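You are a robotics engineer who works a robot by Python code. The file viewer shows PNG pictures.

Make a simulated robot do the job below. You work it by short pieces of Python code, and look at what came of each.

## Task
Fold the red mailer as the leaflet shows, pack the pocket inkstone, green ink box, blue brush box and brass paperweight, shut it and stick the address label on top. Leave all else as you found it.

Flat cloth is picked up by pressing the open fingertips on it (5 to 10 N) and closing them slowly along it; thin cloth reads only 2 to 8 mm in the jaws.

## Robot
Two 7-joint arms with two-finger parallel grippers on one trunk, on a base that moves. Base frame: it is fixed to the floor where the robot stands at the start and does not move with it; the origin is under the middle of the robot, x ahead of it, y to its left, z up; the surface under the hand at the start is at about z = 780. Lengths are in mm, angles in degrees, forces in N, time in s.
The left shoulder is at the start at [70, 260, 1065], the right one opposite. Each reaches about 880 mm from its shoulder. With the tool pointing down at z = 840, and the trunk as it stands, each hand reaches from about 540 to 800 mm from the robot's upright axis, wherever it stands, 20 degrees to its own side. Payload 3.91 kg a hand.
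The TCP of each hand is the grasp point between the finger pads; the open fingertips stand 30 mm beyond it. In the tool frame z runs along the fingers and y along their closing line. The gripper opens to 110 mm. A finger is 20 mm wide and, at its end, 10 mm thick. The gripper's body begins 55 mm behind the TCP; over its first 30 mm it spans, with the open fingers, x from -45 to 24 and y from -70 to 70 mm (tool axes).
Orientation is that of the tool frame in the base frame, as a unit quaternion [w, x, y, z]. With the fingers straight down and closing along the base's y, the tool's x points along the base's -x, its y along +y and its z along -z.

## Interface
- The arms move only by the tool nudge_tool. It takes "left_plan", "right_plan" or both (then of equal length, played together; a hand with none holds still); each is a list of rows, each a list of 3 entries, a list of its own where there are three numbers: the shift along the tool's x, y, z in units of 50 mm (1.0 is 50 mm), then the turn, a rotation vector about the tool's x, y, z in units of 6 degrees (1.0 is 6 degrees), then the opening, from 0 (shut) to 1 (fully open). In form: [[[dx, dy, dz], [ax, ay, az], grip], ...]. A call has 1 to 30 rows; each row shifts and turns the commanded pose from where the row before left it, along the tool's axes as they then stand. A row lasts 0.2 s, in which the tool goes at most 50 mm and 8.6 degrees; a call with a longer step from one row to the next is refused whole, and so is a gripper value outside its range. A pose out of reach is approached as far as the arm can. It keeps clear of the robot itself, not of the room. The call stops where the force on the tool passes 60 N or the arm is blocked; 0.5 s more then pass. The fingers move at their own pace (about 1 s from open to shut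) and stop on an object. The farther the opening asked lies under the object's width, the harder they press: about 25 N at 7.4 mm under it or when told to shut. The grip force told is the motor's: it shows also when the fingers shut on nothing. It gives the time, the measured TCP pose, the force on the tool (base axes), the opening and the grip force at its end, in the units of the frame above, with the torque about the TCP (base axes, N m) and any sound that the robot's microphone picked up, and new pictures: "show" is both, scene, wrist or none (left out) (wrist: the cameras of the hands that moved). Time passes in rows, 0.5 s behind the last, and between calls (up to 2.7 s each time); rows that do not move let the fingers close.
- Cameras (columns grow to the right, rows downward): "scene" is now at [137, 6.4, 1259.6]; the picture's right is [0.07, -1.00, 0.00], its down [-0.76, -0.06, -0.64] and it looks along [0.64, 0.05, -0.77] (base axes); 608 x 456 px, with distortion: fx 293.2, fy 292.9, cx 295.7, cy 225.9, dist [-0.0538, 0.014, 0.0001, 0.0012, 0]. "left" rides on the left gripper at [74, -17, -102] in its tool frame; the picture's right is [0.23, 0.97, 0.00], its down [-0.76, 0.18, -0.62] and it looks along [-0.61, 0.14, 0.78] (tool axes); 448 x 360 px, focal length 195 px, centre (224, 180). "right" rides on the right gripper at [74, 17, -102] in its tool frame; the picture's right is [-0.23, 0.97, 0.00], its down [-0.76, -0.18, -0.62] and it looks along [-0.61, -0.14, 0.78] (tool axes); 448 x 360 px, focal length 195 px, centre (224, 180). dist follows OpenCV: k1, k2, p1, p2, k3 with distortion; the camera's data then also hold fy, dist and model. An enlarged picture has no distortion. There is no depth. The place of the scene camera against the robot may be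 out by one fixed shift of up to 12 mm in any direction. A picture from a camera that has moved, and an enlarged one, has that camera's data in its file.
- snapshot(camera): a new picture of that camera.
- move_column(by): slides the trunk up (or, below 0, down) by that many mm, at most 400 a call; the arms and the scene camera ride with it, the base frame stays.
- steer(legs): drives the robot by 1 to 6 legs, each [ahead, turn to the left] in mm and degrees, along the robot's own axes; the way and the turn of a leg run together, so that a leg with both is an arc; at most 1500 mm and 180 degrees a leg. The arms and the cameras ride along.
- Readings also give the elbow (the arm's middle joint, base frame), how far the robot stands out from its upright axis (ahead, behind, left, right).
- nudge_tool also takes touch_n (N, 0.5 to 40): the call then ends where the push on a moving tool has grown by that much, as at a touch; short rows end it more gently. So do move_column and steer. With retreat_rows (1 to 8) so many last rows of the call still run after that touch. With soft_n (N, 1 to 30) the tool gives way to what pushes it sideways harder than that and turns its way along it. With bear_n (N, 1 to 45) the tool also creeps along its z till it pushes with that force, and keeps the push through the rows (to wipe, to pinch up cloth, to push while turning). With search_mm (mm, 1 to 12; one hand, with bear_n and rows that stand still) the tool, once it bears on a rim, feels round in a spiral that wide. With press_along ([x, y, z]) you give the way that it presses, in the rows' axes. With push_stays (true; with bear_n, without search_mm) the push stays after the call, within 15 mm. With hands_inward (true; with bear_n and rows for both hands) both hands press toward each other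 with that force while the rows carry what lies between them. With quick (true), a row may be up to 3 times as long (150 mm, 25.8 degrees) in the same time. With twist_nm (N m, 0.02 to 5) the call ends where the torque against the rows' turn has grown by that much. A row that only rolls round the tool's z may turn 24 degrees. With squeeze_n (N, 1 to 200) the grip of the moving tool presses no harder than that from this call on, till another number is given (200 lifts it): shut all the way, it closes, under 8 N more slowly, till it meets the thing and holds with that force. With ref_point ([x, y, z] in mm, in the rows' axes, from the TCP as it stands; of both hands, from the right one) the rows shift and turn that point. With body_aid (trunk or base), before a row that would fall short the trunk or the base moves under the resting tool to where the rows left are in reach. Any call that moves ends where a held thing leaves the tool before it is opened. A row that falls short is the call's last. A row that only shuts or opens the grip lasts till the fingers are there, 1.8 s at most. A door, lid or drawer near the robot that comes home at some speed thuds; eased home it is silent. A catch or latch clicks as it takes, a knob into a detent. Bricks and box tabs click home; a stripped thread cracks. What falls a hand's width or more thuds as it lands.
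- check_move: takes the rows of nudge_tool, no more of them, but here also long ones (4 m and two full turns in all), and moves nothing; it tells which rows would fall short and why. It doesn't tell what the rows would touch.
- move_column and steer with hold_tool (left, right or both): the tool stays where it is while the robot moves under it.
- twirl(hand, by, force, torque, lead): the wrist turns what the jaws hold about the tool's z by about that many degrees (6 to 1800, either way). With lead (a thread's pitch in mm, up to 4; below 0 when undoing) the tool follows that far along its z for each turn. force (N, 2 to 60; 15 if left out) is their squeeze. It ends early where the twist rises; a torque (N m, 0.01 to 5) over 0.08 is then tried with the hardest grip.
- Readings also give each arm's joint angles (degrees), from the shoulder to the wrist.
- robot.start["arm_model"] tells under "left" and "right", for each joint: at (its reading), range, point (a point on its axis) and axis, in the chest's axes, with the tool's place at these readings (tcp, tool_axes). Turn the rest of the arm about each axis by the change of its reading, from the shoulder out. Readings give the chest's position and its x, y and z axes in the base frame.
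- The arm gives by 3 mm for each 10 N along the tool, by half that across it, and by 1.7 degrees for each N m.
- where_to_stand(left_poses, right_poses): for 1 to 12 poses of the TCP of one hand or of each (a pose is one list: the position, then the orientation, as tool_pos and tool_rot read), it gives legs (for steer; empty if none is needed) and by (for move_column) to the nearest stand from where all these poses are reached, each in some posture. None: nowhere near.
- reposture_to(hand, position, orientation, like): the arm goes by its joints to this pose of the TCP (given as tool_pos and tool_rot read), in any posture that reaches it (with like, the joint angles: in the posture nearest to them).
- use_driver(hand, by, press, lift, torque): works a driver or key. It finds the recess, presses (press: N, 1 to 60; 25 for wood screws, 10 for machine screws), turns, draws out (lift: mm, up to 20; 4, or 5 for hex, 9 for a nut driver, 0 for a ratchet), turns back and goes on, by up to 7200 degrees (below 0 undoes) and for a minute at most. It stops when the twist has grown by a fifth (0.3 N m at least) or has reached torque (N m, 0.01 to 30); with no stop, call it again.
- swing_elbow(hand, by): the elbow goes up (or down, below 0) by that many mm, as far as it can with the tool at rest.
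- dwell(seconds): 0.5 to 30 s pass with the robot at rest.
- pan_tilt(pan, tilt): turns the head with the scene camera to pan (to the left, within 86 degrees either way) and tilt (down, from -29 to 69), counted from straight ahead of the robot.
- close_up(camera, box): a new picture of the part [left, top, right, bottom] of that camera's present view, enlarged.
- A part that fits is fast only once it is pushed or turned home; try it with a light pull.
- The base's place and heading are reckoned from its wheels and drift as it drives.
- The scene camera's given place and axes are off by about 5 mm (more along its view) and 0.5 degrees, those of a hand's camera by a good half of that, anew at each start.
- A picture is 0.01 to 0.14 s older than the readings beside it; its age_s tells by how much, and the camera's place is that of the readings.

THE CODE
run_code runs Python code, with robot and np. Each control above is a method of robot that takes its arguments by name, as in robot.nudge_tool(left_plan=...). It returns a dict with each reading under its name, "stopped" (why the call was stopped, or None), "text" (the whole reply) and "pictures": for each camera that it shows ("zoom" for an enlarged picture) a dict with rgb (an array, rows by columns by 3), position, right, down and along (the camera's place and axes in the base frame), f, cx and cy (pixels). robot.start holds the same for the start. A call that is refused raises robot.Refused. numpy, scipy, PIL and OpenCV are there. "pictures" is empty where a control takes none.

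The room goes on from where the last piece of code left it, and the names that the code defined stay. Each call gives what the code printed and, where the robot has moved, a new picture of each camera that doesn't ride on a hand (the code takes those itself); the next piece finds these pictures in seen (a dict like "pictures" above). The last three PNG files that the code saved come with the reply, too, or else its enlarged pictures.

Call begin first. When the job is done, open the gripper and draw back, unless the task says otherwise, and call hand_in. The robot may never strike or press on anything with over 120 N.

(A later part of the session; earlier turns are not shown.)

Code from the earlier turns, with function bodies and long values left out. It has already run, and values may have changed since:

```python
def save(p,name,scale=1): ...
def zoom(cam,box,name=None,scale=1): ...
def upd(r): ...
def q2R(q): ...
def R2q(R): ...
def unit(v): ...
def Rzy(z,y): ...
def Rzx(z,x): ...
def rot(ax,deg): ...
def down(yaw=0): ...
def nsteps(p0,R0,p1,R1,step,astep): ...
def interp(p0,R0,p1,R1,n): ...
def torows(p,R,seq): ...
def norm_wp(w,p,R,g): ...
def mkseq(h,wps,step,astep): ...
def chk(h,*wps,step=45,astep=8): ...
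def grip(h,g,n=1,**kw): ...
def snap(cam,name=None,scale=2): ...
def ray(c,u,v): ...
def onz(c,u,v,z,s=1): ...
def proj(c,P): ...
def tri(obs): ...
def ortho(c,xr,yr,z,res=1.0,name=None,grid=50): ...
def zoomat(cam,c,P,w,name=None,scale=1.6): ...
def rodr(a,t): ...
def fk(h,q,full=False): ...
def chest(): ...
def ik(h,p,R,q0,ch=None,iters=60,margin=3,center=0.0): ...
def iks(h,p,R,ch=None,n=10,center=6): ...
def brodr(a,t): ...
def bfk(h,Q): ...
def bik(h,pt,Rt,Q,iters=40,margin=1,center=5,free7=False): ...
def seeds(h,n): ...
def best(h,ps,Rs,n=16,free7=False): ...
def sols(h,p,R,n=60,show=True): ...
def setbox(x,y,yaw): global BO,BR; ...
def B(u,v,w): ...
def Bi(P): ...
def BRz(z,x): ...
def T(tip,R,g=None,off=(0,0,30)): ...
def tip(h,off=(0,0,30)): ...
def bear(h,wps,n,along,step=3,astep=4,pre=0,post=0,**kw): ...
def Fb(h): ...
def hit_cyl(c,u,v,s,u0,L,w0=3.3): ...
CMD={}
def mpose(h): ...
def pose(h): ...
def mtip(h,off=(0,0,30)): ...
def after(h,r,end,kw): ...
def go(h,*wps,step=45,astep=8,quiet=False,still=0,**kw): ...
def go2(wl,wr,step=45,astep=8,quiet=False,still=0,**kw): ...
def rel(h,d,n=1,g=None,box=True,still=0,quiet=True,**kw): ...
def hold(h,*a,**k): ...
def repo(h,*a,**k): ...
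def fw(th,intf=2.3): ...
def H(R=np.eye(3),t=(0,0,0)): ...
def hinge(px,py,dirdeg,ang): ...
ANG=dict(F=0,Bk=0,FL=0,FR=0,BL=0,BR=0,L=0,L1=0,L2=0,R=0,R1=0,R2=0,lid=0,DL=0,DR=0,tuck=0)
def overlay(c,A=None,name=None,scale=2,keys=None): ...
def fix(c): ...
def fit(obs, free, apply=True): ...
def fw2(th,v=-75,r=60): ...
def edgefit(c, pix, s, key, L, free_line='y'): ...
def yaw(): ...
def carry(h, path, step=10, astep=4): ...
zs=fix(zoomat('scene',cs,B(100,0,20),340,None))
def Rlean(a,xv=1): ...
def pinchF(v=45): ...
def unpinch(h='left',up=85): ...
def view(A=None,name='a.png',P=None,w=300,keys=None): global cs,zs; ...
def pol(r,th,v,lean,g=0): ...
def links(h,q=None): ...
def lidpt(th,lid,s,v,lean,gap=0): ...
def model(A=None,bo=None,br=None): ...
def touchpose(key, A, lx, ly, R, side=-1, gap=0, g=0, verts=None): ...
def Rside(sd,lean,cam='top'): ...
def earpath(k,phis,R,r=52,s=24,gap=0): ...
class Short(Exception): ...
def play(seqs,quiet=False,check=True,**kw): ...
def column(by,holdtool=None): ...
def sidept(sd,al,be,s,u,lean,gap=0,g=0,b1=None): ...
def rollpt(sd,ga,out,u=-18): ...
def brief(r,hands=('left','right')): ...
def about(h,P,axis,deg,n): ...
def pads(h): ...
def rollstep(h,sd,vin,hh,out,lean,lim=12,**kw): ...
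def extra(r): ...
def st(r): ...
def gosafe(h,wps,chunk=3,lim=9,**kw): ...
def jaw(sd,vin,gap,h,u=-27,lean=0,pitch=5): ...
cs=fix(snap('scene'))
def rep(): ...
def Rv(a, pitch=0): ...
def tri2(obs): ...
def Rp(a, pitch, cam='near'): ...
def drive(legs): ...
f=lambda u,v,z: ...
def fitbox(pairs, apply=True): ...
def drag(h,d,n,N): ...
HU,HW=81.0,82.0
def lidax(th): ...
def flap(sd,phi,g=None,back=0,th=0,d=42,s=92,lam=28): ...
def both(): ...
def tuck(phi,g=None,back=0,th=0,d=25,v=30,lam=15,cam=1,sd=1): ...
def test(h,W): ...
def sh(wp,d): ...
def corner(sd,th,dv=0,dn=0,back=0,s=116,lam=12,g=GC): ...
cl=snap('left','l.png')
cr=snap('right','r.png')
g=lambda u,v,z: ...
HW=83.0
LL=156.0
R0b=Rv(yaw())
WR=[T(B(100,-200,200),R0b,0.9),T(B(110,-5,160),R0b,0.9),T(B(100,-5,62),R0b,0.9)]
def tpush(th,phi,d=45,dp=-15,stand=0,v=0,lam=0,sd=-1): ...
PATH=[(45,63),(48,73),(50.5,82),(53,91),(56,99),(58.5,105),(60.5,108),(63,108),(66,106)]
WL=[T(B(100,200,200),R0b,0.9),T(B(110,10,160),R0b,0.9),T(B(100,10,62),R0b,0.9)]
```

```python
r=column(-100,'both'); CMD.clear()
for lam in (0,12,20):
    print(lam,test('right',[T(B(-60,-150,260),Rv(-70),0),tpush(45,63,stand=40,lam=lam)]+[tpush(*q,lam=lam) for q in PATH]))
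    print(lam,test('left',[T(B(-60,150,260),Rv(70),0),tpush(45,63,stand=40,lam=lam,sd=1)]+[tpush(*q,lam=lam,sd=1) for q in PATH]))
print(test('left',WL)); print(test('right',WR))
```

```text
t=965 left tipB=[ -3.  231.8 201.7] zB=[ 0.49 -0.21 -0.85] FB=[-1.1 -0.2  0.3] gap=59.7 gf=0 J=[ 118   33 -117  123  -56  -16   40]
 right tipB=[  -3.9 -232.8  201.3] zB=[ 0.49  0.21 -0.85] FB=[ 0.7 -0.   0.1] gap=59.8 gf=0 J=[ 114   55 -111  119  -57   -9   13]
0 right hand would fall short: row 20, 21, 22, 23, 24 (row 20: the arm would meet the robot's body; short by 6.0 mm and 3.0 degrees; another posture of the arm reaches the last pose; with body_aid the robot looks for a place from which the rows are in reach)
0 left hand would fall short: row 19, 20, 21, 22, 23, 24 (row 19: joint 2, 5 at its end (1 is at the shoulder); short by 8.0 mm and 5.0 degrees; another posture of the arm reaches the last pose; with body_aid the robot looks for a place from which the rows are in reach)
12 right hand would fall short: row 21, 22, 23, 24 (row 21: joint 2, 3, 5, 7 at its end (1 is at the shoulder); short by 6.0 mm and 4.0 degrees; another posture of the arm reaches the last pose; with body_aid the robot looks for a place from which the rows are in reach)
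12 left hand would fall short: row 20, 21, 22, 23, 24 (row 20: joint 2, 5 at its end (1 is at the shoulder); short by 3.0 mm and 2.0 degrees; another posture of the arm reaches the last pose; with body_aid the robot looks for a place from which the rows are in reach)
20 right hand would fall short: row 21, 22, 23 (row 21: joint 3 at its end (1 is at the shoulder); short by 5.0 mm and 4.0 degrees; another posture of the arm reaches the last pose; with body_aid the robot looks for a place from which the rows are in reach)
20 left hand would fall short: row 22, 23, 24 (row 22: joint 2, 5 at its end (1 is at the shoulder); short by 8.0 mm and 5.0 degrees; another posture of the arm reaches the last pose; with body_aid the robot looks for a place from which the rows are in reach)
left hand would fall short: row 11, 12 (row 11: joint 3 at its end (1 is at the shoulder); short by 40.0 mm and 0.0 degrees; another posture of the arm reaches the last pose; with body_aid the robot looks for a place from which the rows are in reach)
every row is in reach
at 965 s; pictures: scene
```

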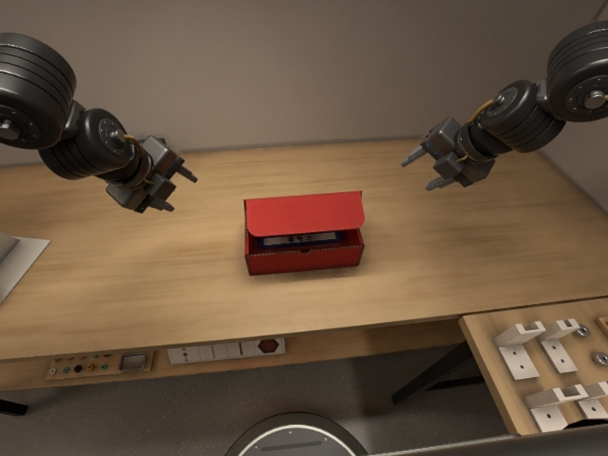

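```python
def tpush(th,phi,d=42,dp=-18,stand=0,v=20,lam=30,sd=1):
    L,N,V=lidax(th); f=np.radians(phi)
    et=np.cos(f)*L+np.sin(f)*N; n=-np.sin(f)*L+np.cos(f)*N
    C=B(HU,v,HW)+LL*L+d*et-(1.5+stand)*n; V=V*sd
    p=np.radians(th+phi-90+dp); z=BR@np.array([np.sin(p),0,-np.cos(p)]); up=BR@np.array([np.cos(p),0,np.sin(p)])
    l=np.radians(lam); z2=np.cos(l)*z-np.sin(l)*V; x=np.cos(l)*V+np.sin(l)*z
    return T(C-8.5*up-8.5*x,Rzx(z2,x),0)
for lam,v in ((25,30),(32,20),(40,20)):
    print(lam,v,test('left',[T(B(-60,150,260),Rv(70),0),tpush(45,63,stand=40,lam=lam,v=v)]+[tpush(*q,lam=lam,v=v) for q in PATH]+[tpush(66,106,stand=30,lam=lam,v=v)]))
WR=[T(B(100,-200,200),R0b,1.0),T(B(112,5,150),R0b,1.0),T(B(100,5,62),R0b,1.0)]
print(test('right',WR))
```

```text
25 30 left hand would fall short: row 24, 25, 26 (row 24: joint 2, 5 at its end (1 is at the shoulder); short by 7.0 mm and 2.0 degrees; another posture of the arm reaches the last pose; with body_aid the robot looks for a place from which the rows are in reach)
32 20 every row is in reach
40 20 every row is in reach
every row is in reach
at 965 s; pictures: scene
```

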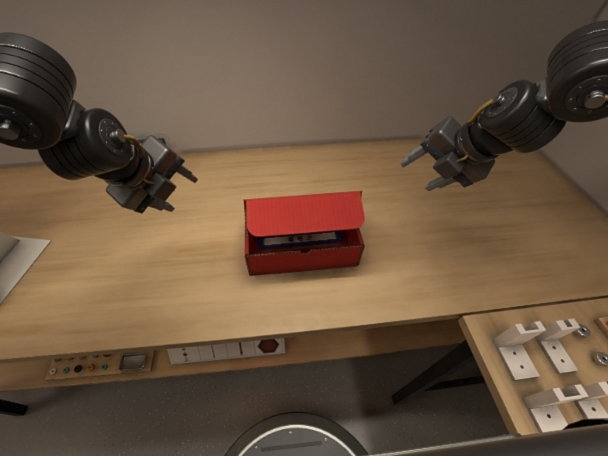

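```python
KP=dict(lam=38,v=15)
r=go('right',*WR,step=35,still=1)
r=go('right',T(B(93,5,62),R0b,1.0),step=3,still=1,touch_n=2); print(r['stopped'])
r=go('left',T(B(-60,150,250),Rp(-90,30,'near'),0),tpush(45,63,stand=35,**KP),tpush(45,63,stand=10,**KP),step=30,still=2)
ANG.update(lid=45,tuck=63)
cl=snap('left','l.png'); overlay(cl,ANG,'l.png',2)
cr=snap('right','r.png'); overlay(cr,ANG,'r.png',2)
view(ANG,'a.png',B(-20,0,130),220)
```

```text
t=969 right tipB=[100.8   5.9  62. ] zB=[-0.   -0.01 -1.  ] FB=[-0.6 -1.2  0.7] gap=109.9 gf=0 J=[  94  -14 -137   34  -63   41  -34]
t=971 right tipB=[91.4  5.7 62.3] zB=[-0.  0. -1.] FB=[0.1 0.1 0.2] gap=109.9 gf=0 J=[  96  -11 -132   40  -64   35  -34]
None
t=974 left tipB=[-80.5   7.5 197. ] zB=[ 0.   -0.62 -0.79] FB=[ 0.3 -0.2  0.3] gap=0.0 gf=20 J=[ 102   19 -100  108  -42    6   96]
at 975 s; pictures: scene, l.png, r.png, a.png
```

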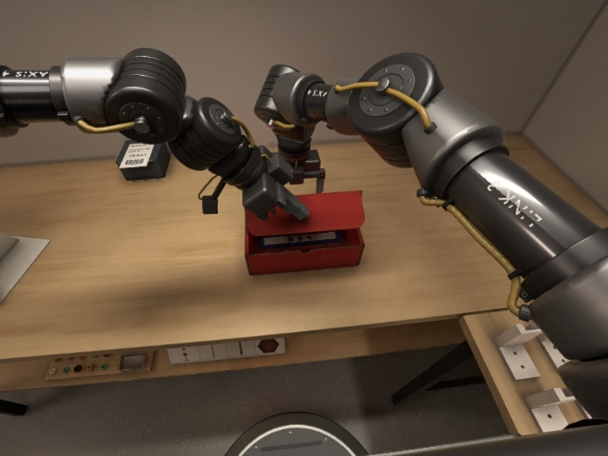

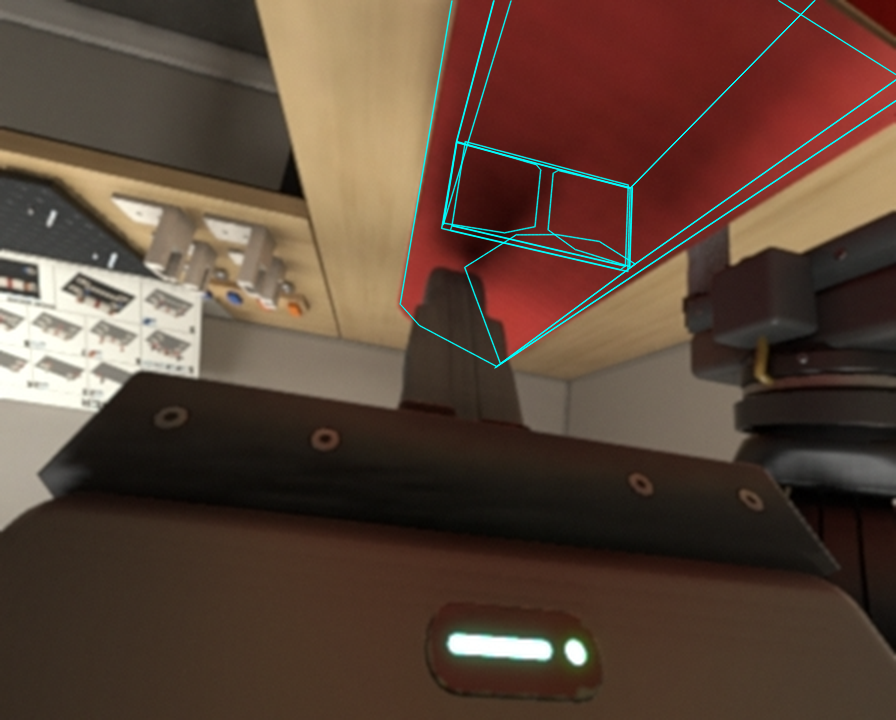

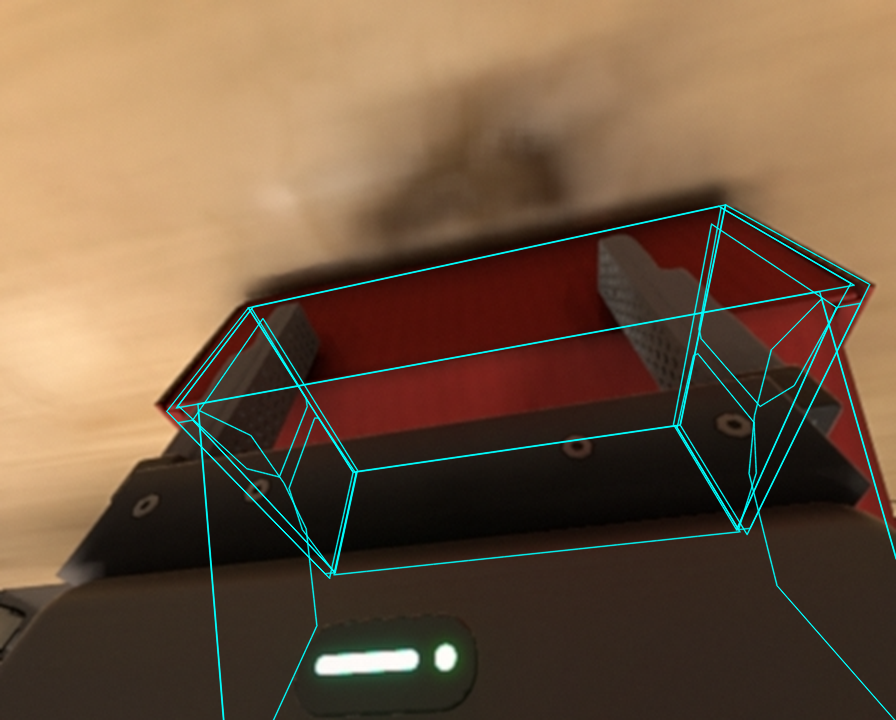

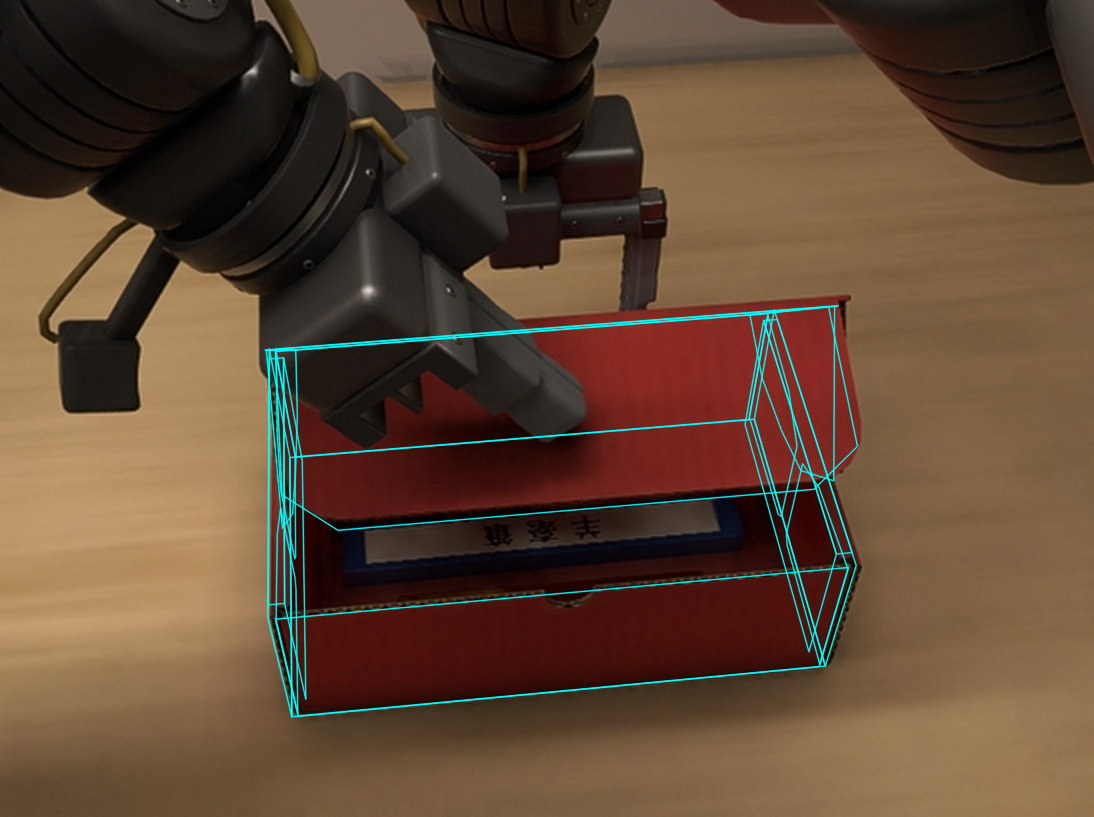

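```python
def look():
    global cl
    cl=snap('left','l.png'); overlay(cl,ANG,'l.png',2)
    view(ANG,'a.png',B(-40,-20,120),170)
r=go('left',tpush(44,63,**KP),tpush(46,72,**KP),step=4,still=1,quiet=True); both()
r=go('left',tpush(49,82,**KP),step=4,still=1,quiet=True); both()
r=go('left',tpush(52,91,**KP),step=4,still=1,quiet=True); both()
ANG.update(lid=52,tuck=91); look()
```

```text
L [-2.   0.6  0.5] [-0.01, -0.01, -0.02] 0.0 | R [-1.4 -0.2 -0.3] [-0.01, 0.01, 0.0] 109.9
L [-1.5 -0.9  1.9] [0.0, -0.01, 0.01] 0.0 | R [-1.6  0.1 -0.2] [-0.01, 0.0, -0.02] 109.9
L [-1.7 -0.7  1.8] [-0.05, 0.01, -0.08] 0.0 | R [ 1.1  0.4 -0.6] [0.03, -0.01, 0.01] 109.9
at 979 s; pictures: scene, l.png, a.png
```

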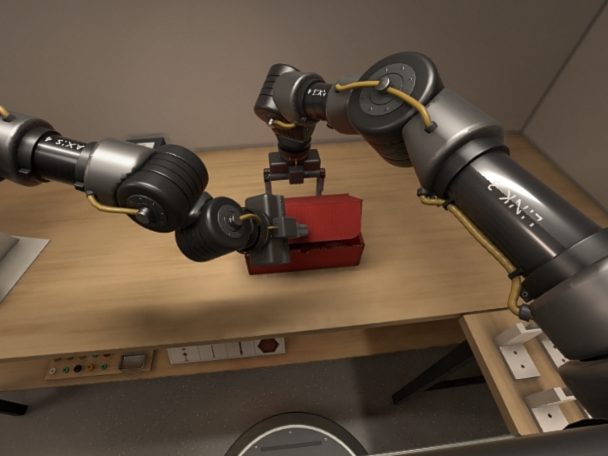

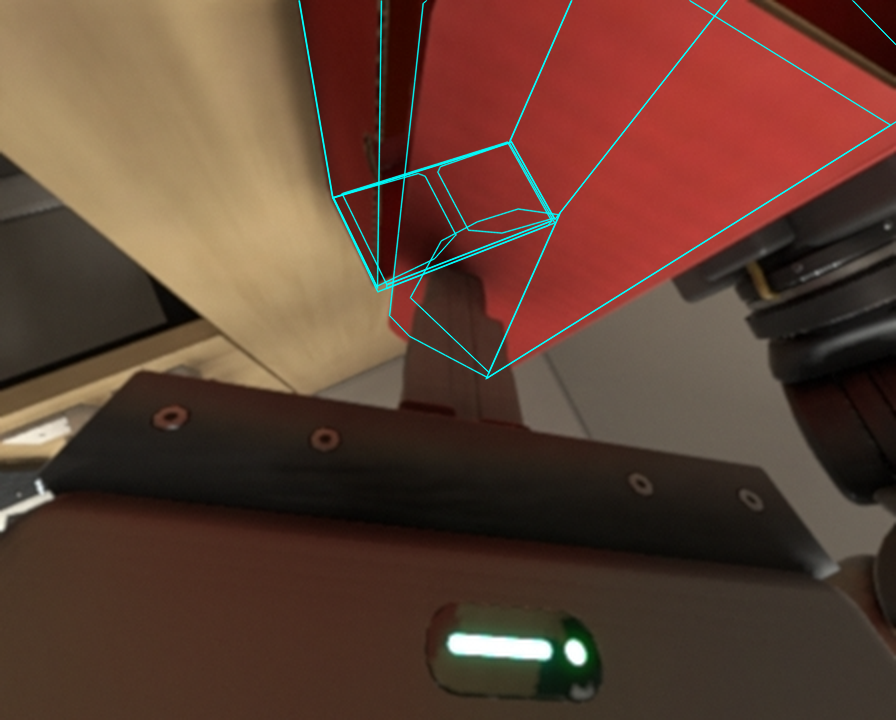

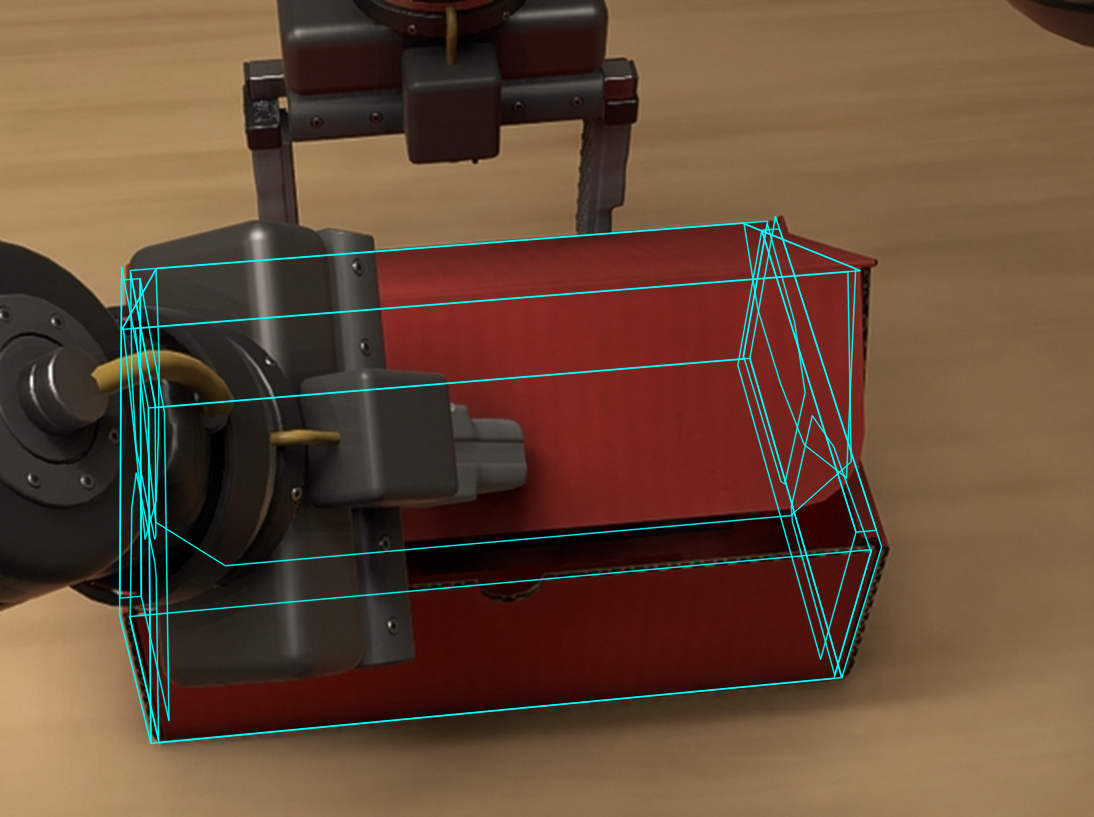

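```python
r=go('left',tpush(55,100,**KP),step=4,still=1,quiet=True); both()
r=go('left',tpush(57.5,106,**KP),tpush(59.5,109,**KP),step=4,still=2,quiet=True); both()
ANG.update(lid=59.5,tuck=109); look()
z=zoomat('scene',cs,B(-78,-90,90),60,'z1.png',1.5)
```

```text
L [-2.1  0.3  2.2] [0.0, -0.01, -0.05] 0.0 | R [-0.3  0.2 -1.1] [0.0, 0.02, -0.03] 109.9
L [-2.3 -1.9  2.5] [0.01, 0.02, -0.06] 0.0 | R [ 1.6 -0.3  0.2] [-0.01, -0.04, -0.09] 109.9
at 982 s; pictures: scene, l.png, a.png, z1.png
```

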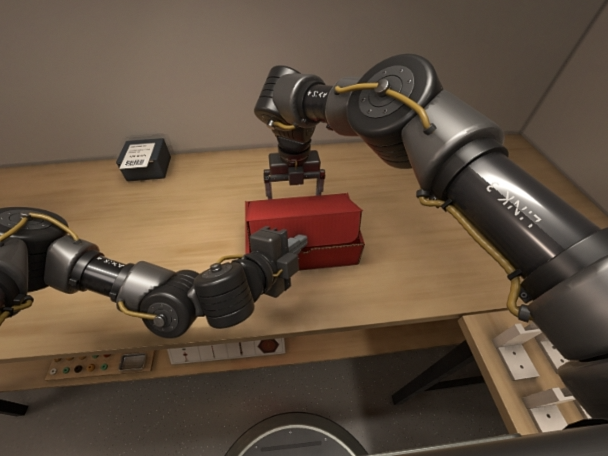

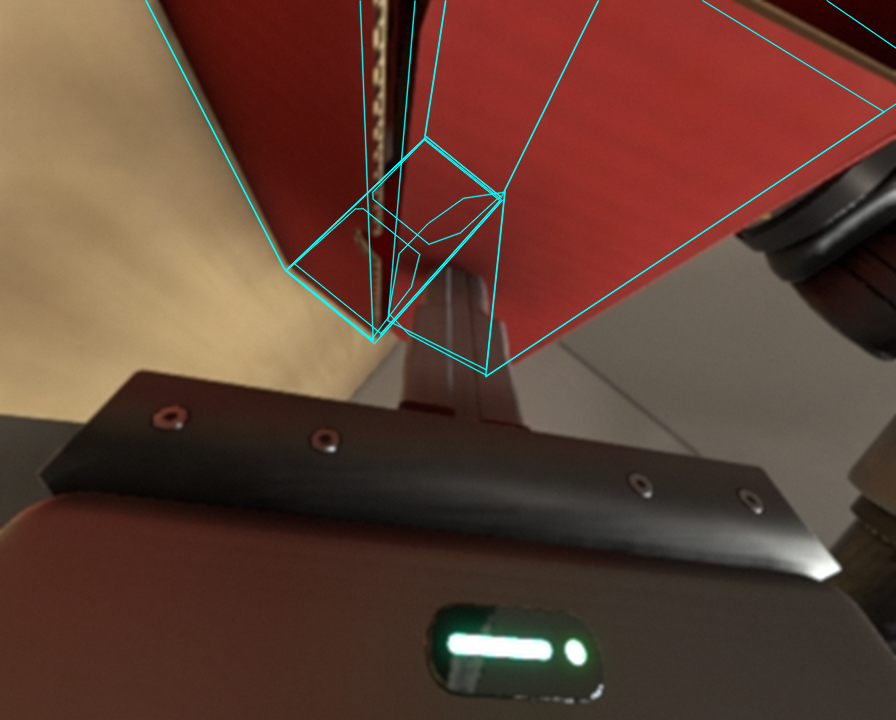

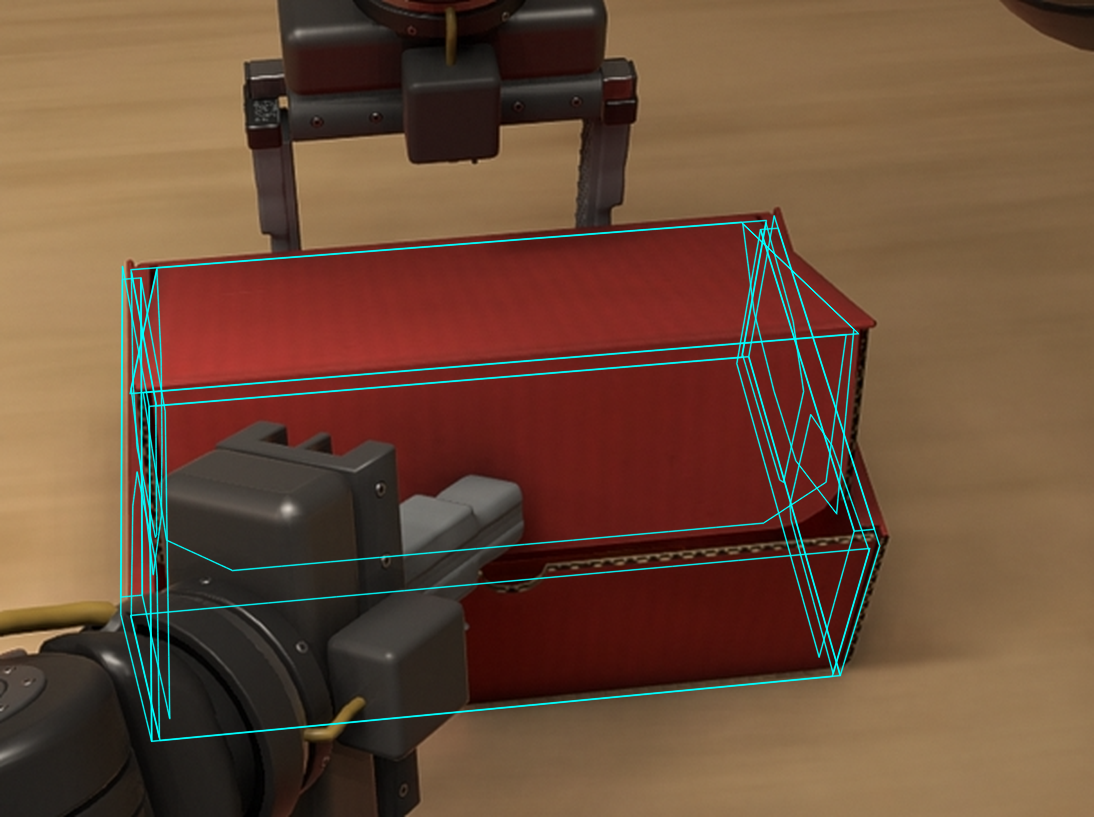

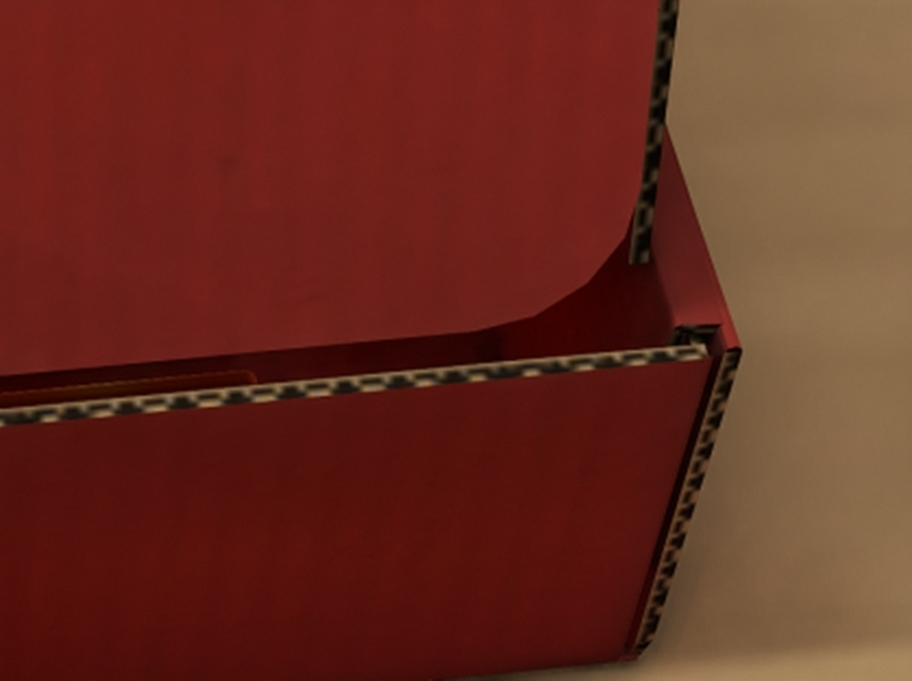

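```python
p=B(2,0,0); setbox(p[0],p[1],yaw())
for q in ((61.5,108),(63.5,108),(65.5,107),(67.5,106)):
    r=go('left',tpush(*q,**KP),step=3,still=1,quiet=True); print(q,end=' '); both()
    if np.linalg.norm(Fb('left'))>8: break
ANG.update(lid=q[0],tuck=q[1]); look()
z=zoomat('scene',cs,B(-78,-90,90),60,'z1.png',1.5)
```

```text
(61.5, 108) L [-3.5 -3.7  2.1] [-0.04, -0.04, -0.18] 0.0 | R [ 1.6 -0.8 -0.6] [-0.02, -0.02, -0.1] 109.9
(63.5, 108) L [-2.2 -2.4  2.3] [0.02, -0.04, -0.04] 0.0 | R [1.6 0.6 0.5] [0.01, -0.06, -0.08] 109.9
(65.5, 107) L [-2.7 -0.9  2. ] [-0.02, -0.07, -0.07] 0.0 | R [ 1.8 -0.   0.6] [-0.01, -0.05, -0.08] 109.8
(67.5, 106) L [-2.1 -0.2  1.1] [-0.02, -0.02, -0.04] 0.0 | R [ 0.3 -0.3 -0.1] [0.02, -0.03, -0.06] 109.8
at 986 s; pictures: scene, l.png, a.png, z1.png
```

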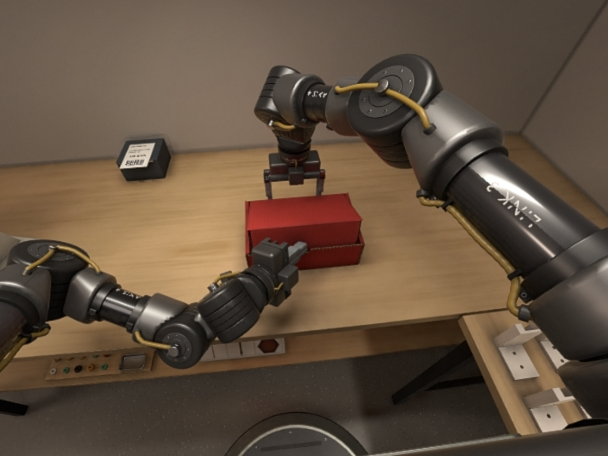

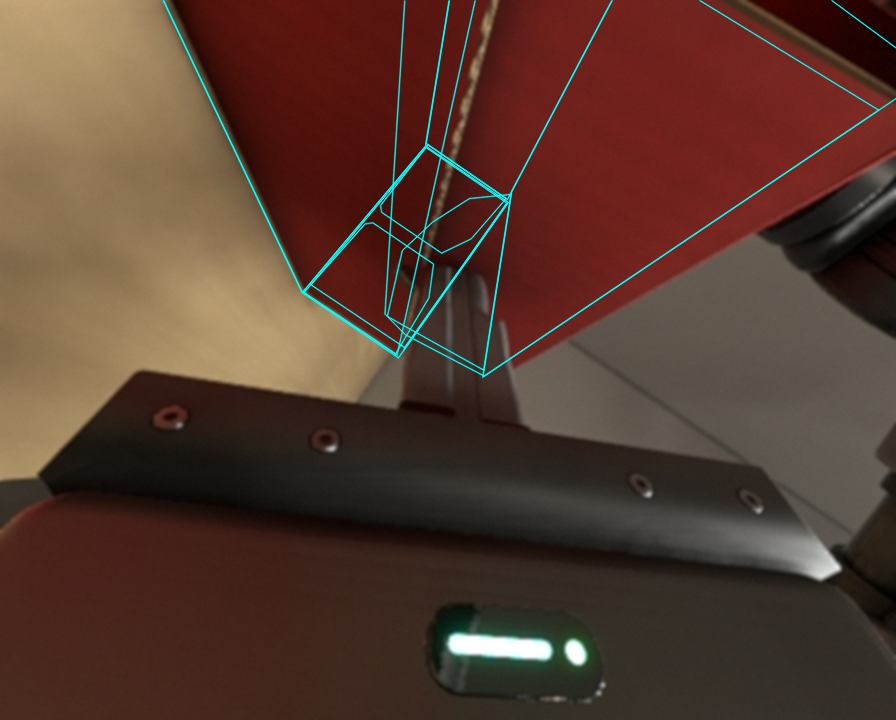

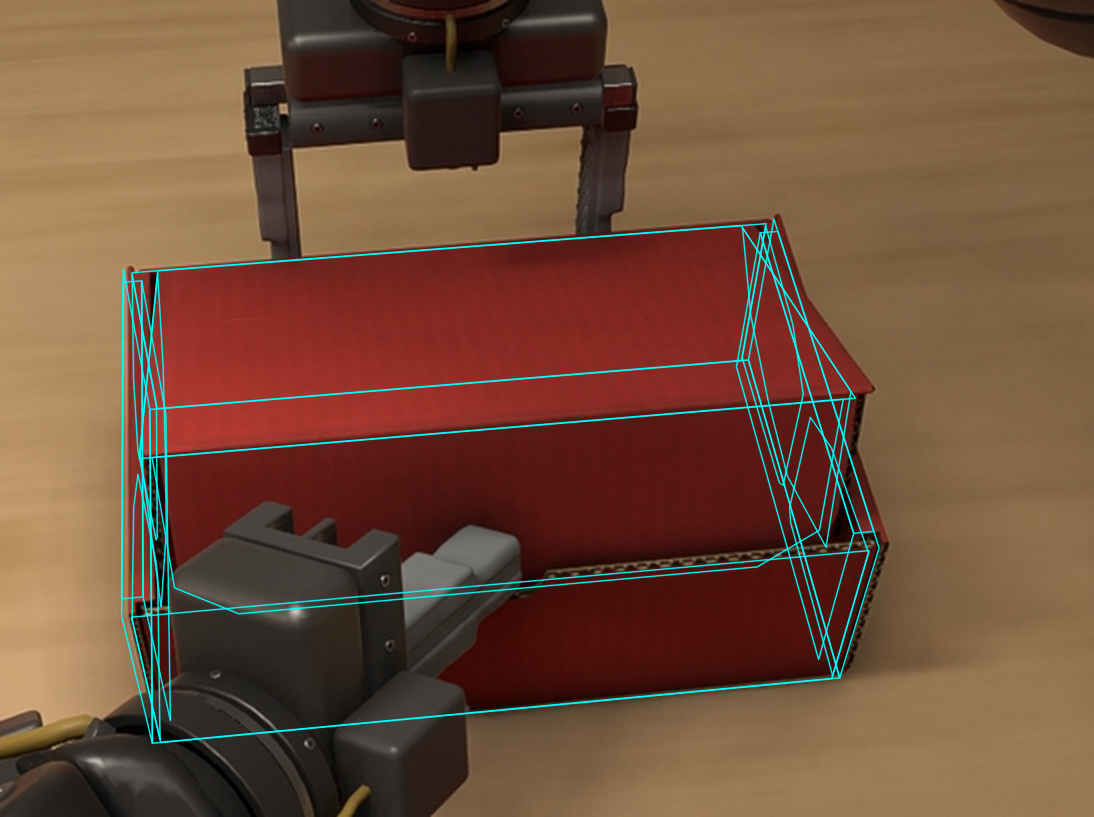

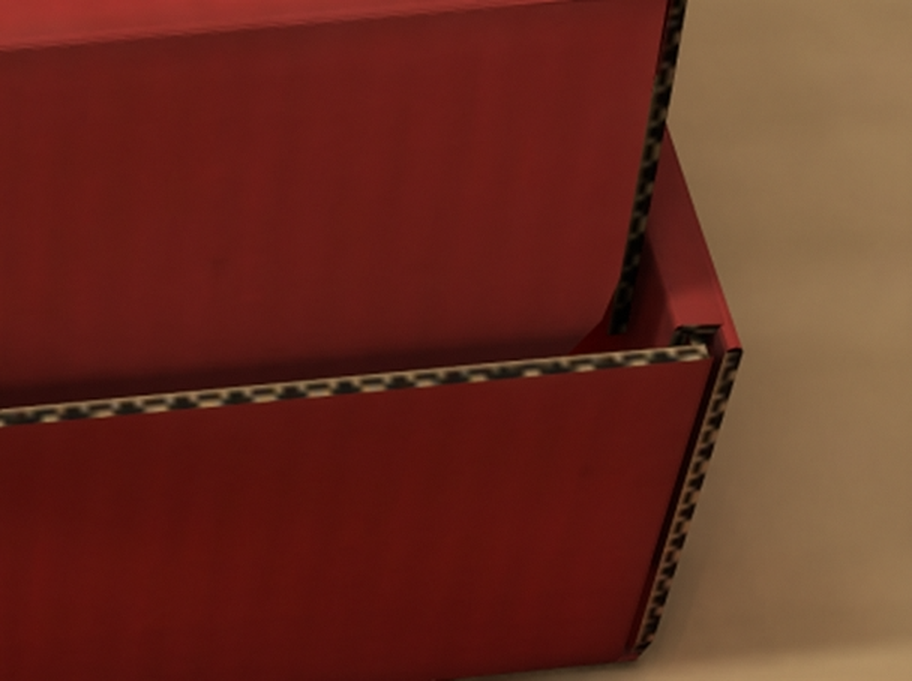

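```python
r=go('right',T(B(100,5,64),R0b,1.0),T(B(100,-10,170),R0b,0.5),T(B(-30,-45,175),R0b,0.0),step=30,still=1)
def lidpush(th,s=125,v=-45,stand=0):
    L,N,V=lidax(th); C=B(HU,v,HW)+s*L-(1.5+stand)*N
    return T(C+BR@np.array([8.5,0,0]),R0b,0)
r=go('right',lidpush(67.5,stand=10),lidpush(67.5,stand=3),step=4,still=2,quiet=True); both()
r=go('left',tpush(67,106,stand=4,**KP),tpush(66,106,stand=30,**KP),step=4,still=1,quiet=True); both()
r=rel('left',(-10,130,60),4); both()
ANG.update(lid=67,tuck=102); look()
```

```text
t=989 right tipB=[-31.3 -45.6 174.4] zB=[-0. -0. -1.] FB=[-0.6 -0.5 -1.1] gap=0.0 gf=14 J=[ 112   12 -113   94  -71   20  -11]
L [-2.5  1.3  1.6] [-0.03, -0.04, -0.01] 0.0 | R [-0.8  0.6  0.8] [-0.02, 0.04, 0.0] 0.0
L [-0.3 -0.2  0.1] [0.0, -0.01, 0.01] 0.0 | R [-0.4  0.8 -0.4] [-0.02, -0.02, 0.0] 0.0
Traceback (most recent call last):
  File "code189", line 7, in <module>
    r=rel('left',(-10,130,60),4); both()
  File "code24", line 39, in rel
    return play({h:[(p+d*i/n,R,g) for i in range(1,n+1)]+[(p+d,R,g)]*still},quiet,**kw)
  File "code54", line 8, in play
    if 'every row is in reach' not in t: raise Short(t)
                                         ^^^^^^^^^^^^^^
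Short: left hand would fall short: row 4 (row 4: joint 4 at its end (1 is at the shoulder); short by 17.0 mm and 0.0 degrees; the last pose is in reach with the trunk moved by 50.0 mm; with body_aid the robot looks for a place from which the rows are in reach)
at 994 s; pictures: scene
```

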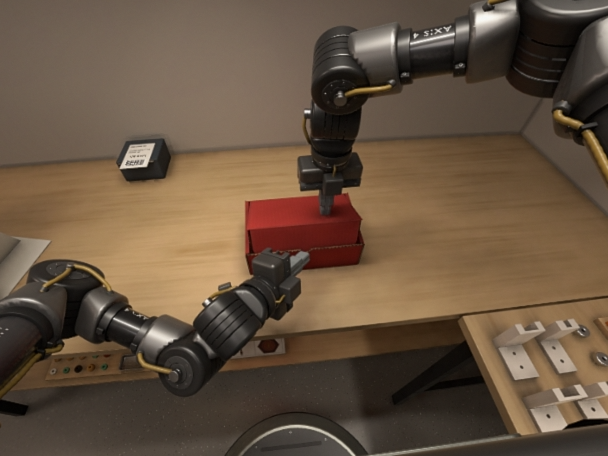

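```python
r=rel('left',(0,70,10),3)
for th in (72,77,82,86):
    r=go('right',lidpush(th-2.5),lidpush(th),step=4,still=1,quiet=True); print(th,np.round(Bi(mtip('right')),1),np.round(Fb('right'),1),extra(r))
    if Fb('right')[2]>12: break
ANG.update(lid=th,tuck=92); look()
```

```text
72 [-28.7 -46.2 122.3] [-1.   1.7  1.5] 
77 [-30.  -45.9 112.1] [ 0.7 -0.1  1.4] 
82 [-34.5 -46.  101.7] [ 1.4 -0.3  1.6] 
86 [-34.2 -44.8  92.8] [0.2 2.  2. ]
at 1000 s; pictures: scene, l.png, a.png
```

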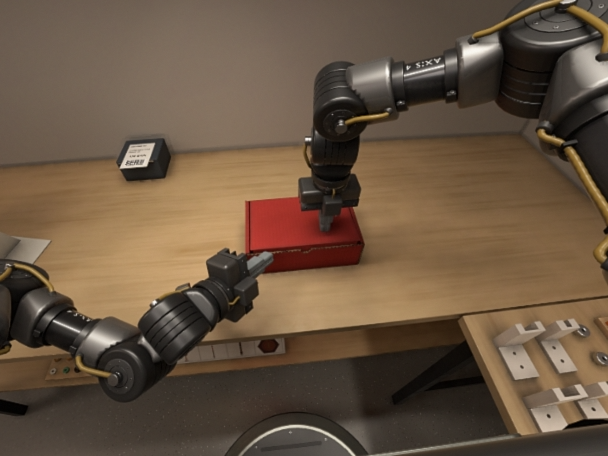

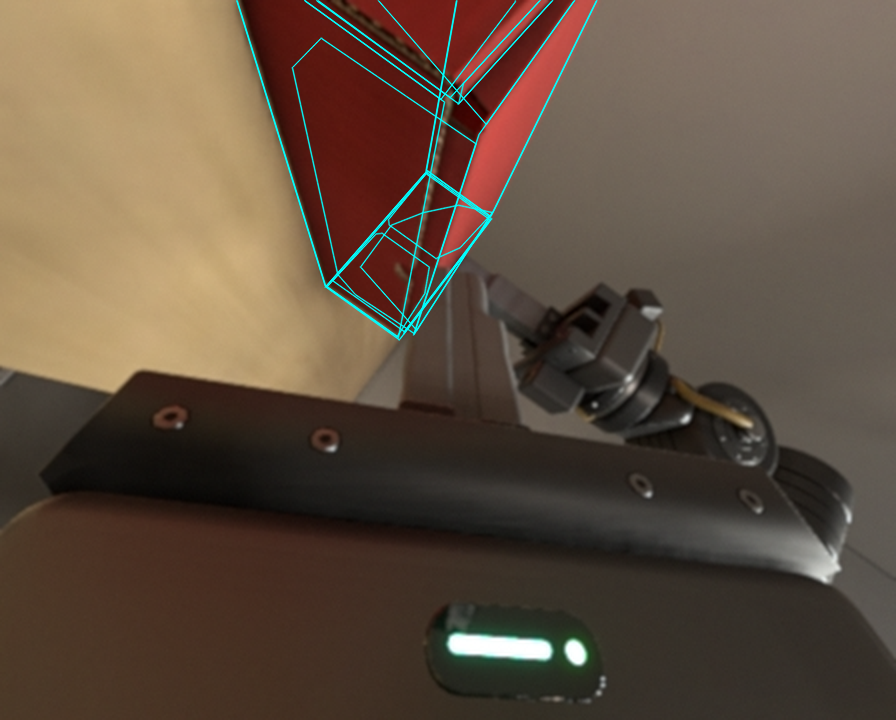

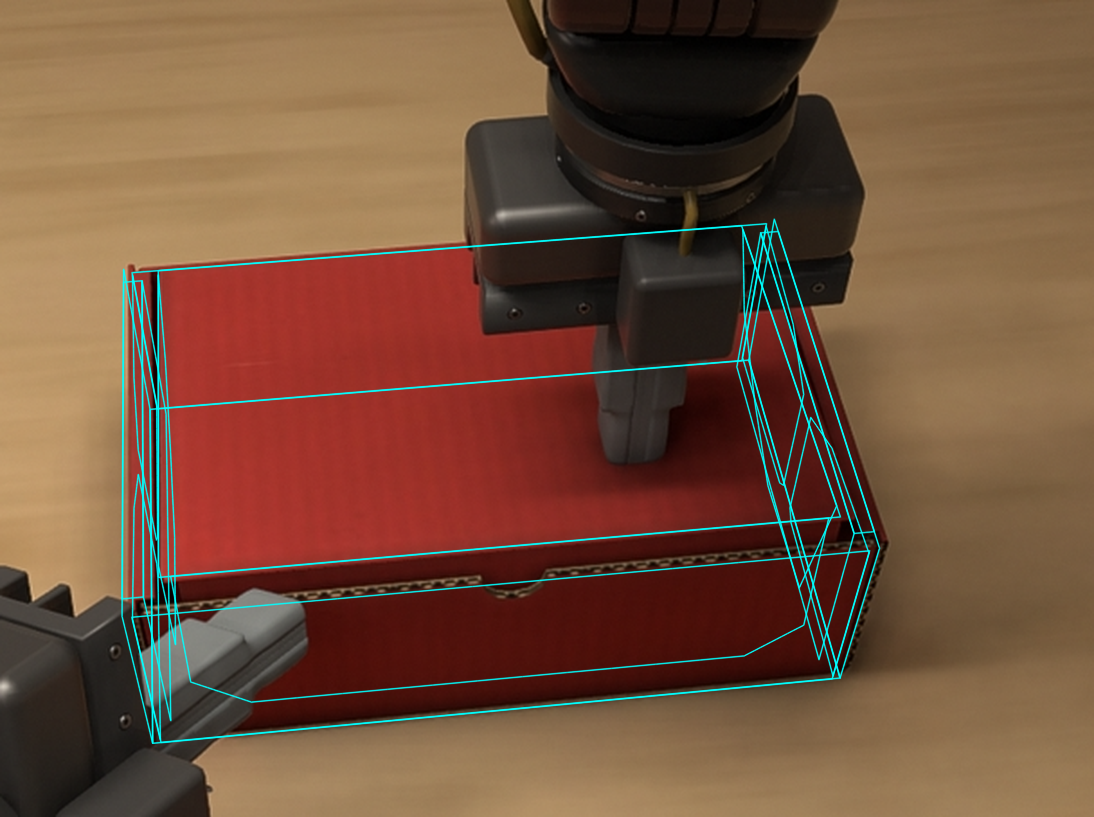

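```python
for i in range(8):
    r=rel('right',(0,0,-2),1,still=2); print(np.round(Bi(mtip('right')),1),np.round(Fb('right'),1),extra(r))
    if Fb('right')[2]>8 or 'click' in r['text']: break
ANG.update(lid=90,tuck=88); look()
z=zoomat('scene',cs,B(-40,-70,80),100,'z1.png',1.6)
```

```text
[-35.6 -44.9  91.9] [-0.5 -0.6  1.7] 
[-35.9 -45.8  89.9] [-0.4 -0.3  1.1] 
[-35.7 -46.9  88.8] [-0.4  0.5  2.5] 
[-34.7 -46.1  84.5] [-0.9 -0.6  2.4] 
[-34.3 -45.5  83.4] [-0.3 -1.1  2.1] 
[-35.9 -46.3  82.5] [0.5 1.6 1.8] 
[-35.5 -45.6  80.3] [ 0.1 -0.2  4.1] 
[-35.4 -45.6  80.2] [ 0.3 -0.6  9.1]
at 1005 s; pictures: scene, l.png, a.png, z1.png
```

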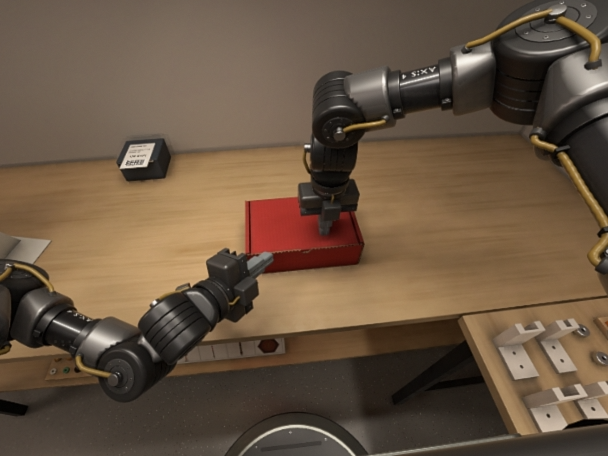

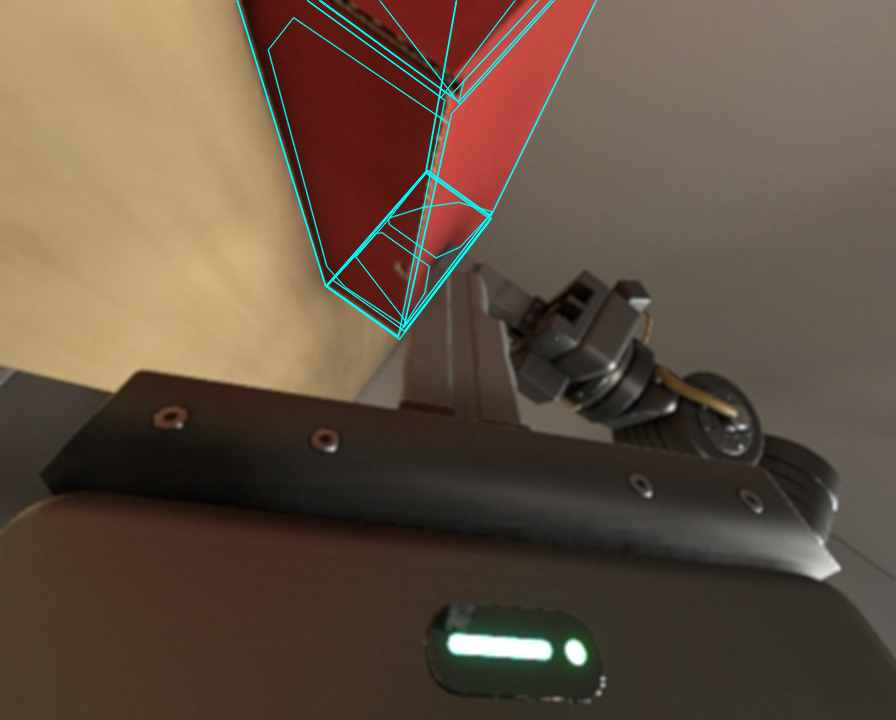

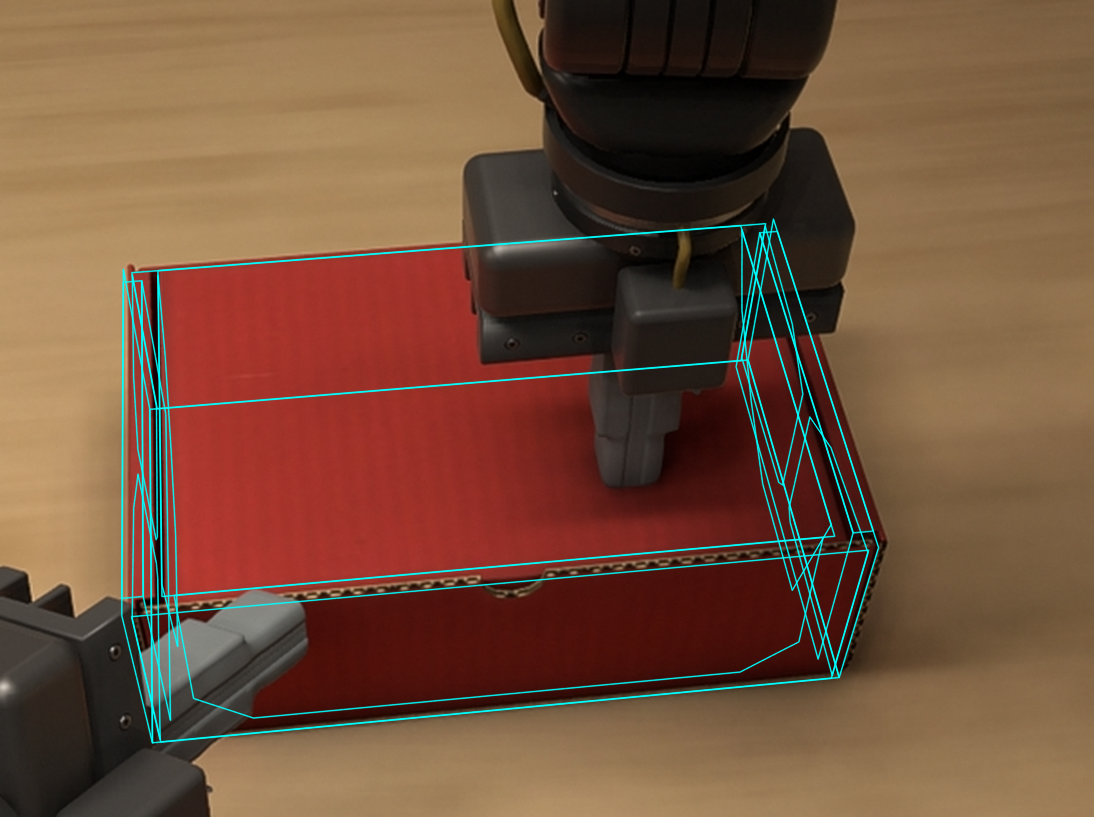

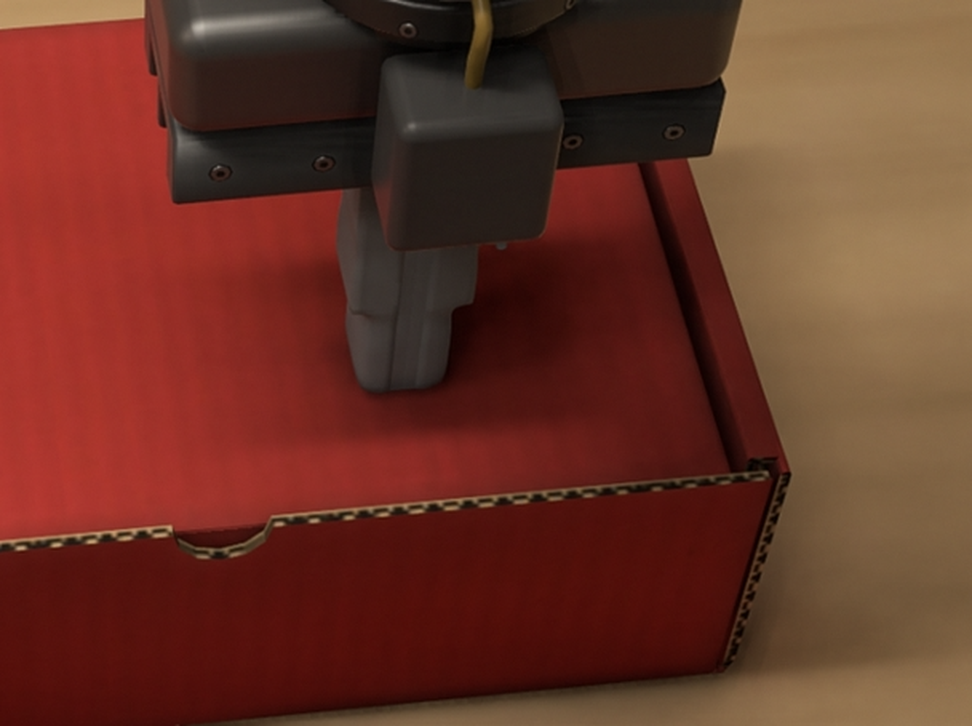

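```python
r=robot.dwell(seconds=2); upd(r)
for i in range(4):
    r=rel('right',(0,0,3),1,still=2); print(np.round(Bi(mtip('right')),1),np.round(Fb('right'),1),extra(r))
r=rel('right',(0,0,40),3,still=1)
r=go('right',T(B(-40,-260,170),R0b,0),quiet=True)
r=robot.dwell(seconds=2); upd(r)
look()
z=zoomat('scene',cs,B(-40,-70,80),100,'z1.png',1.6)
```

```text
[-35.5 -45.6  80.3] [-0.  -0.2  3.1] 
[-35.8 -45.7  82.4] [-0.4 -0.3 -0.7] 
[-35.  -45.3  86.1] [0.9 0.5 0.3] 
[-35.8 -44.6  88.9] [ 0.6 -0.1  1.2]
at 1015 s; pictures: scene, l.png, a.png, z1.png
```

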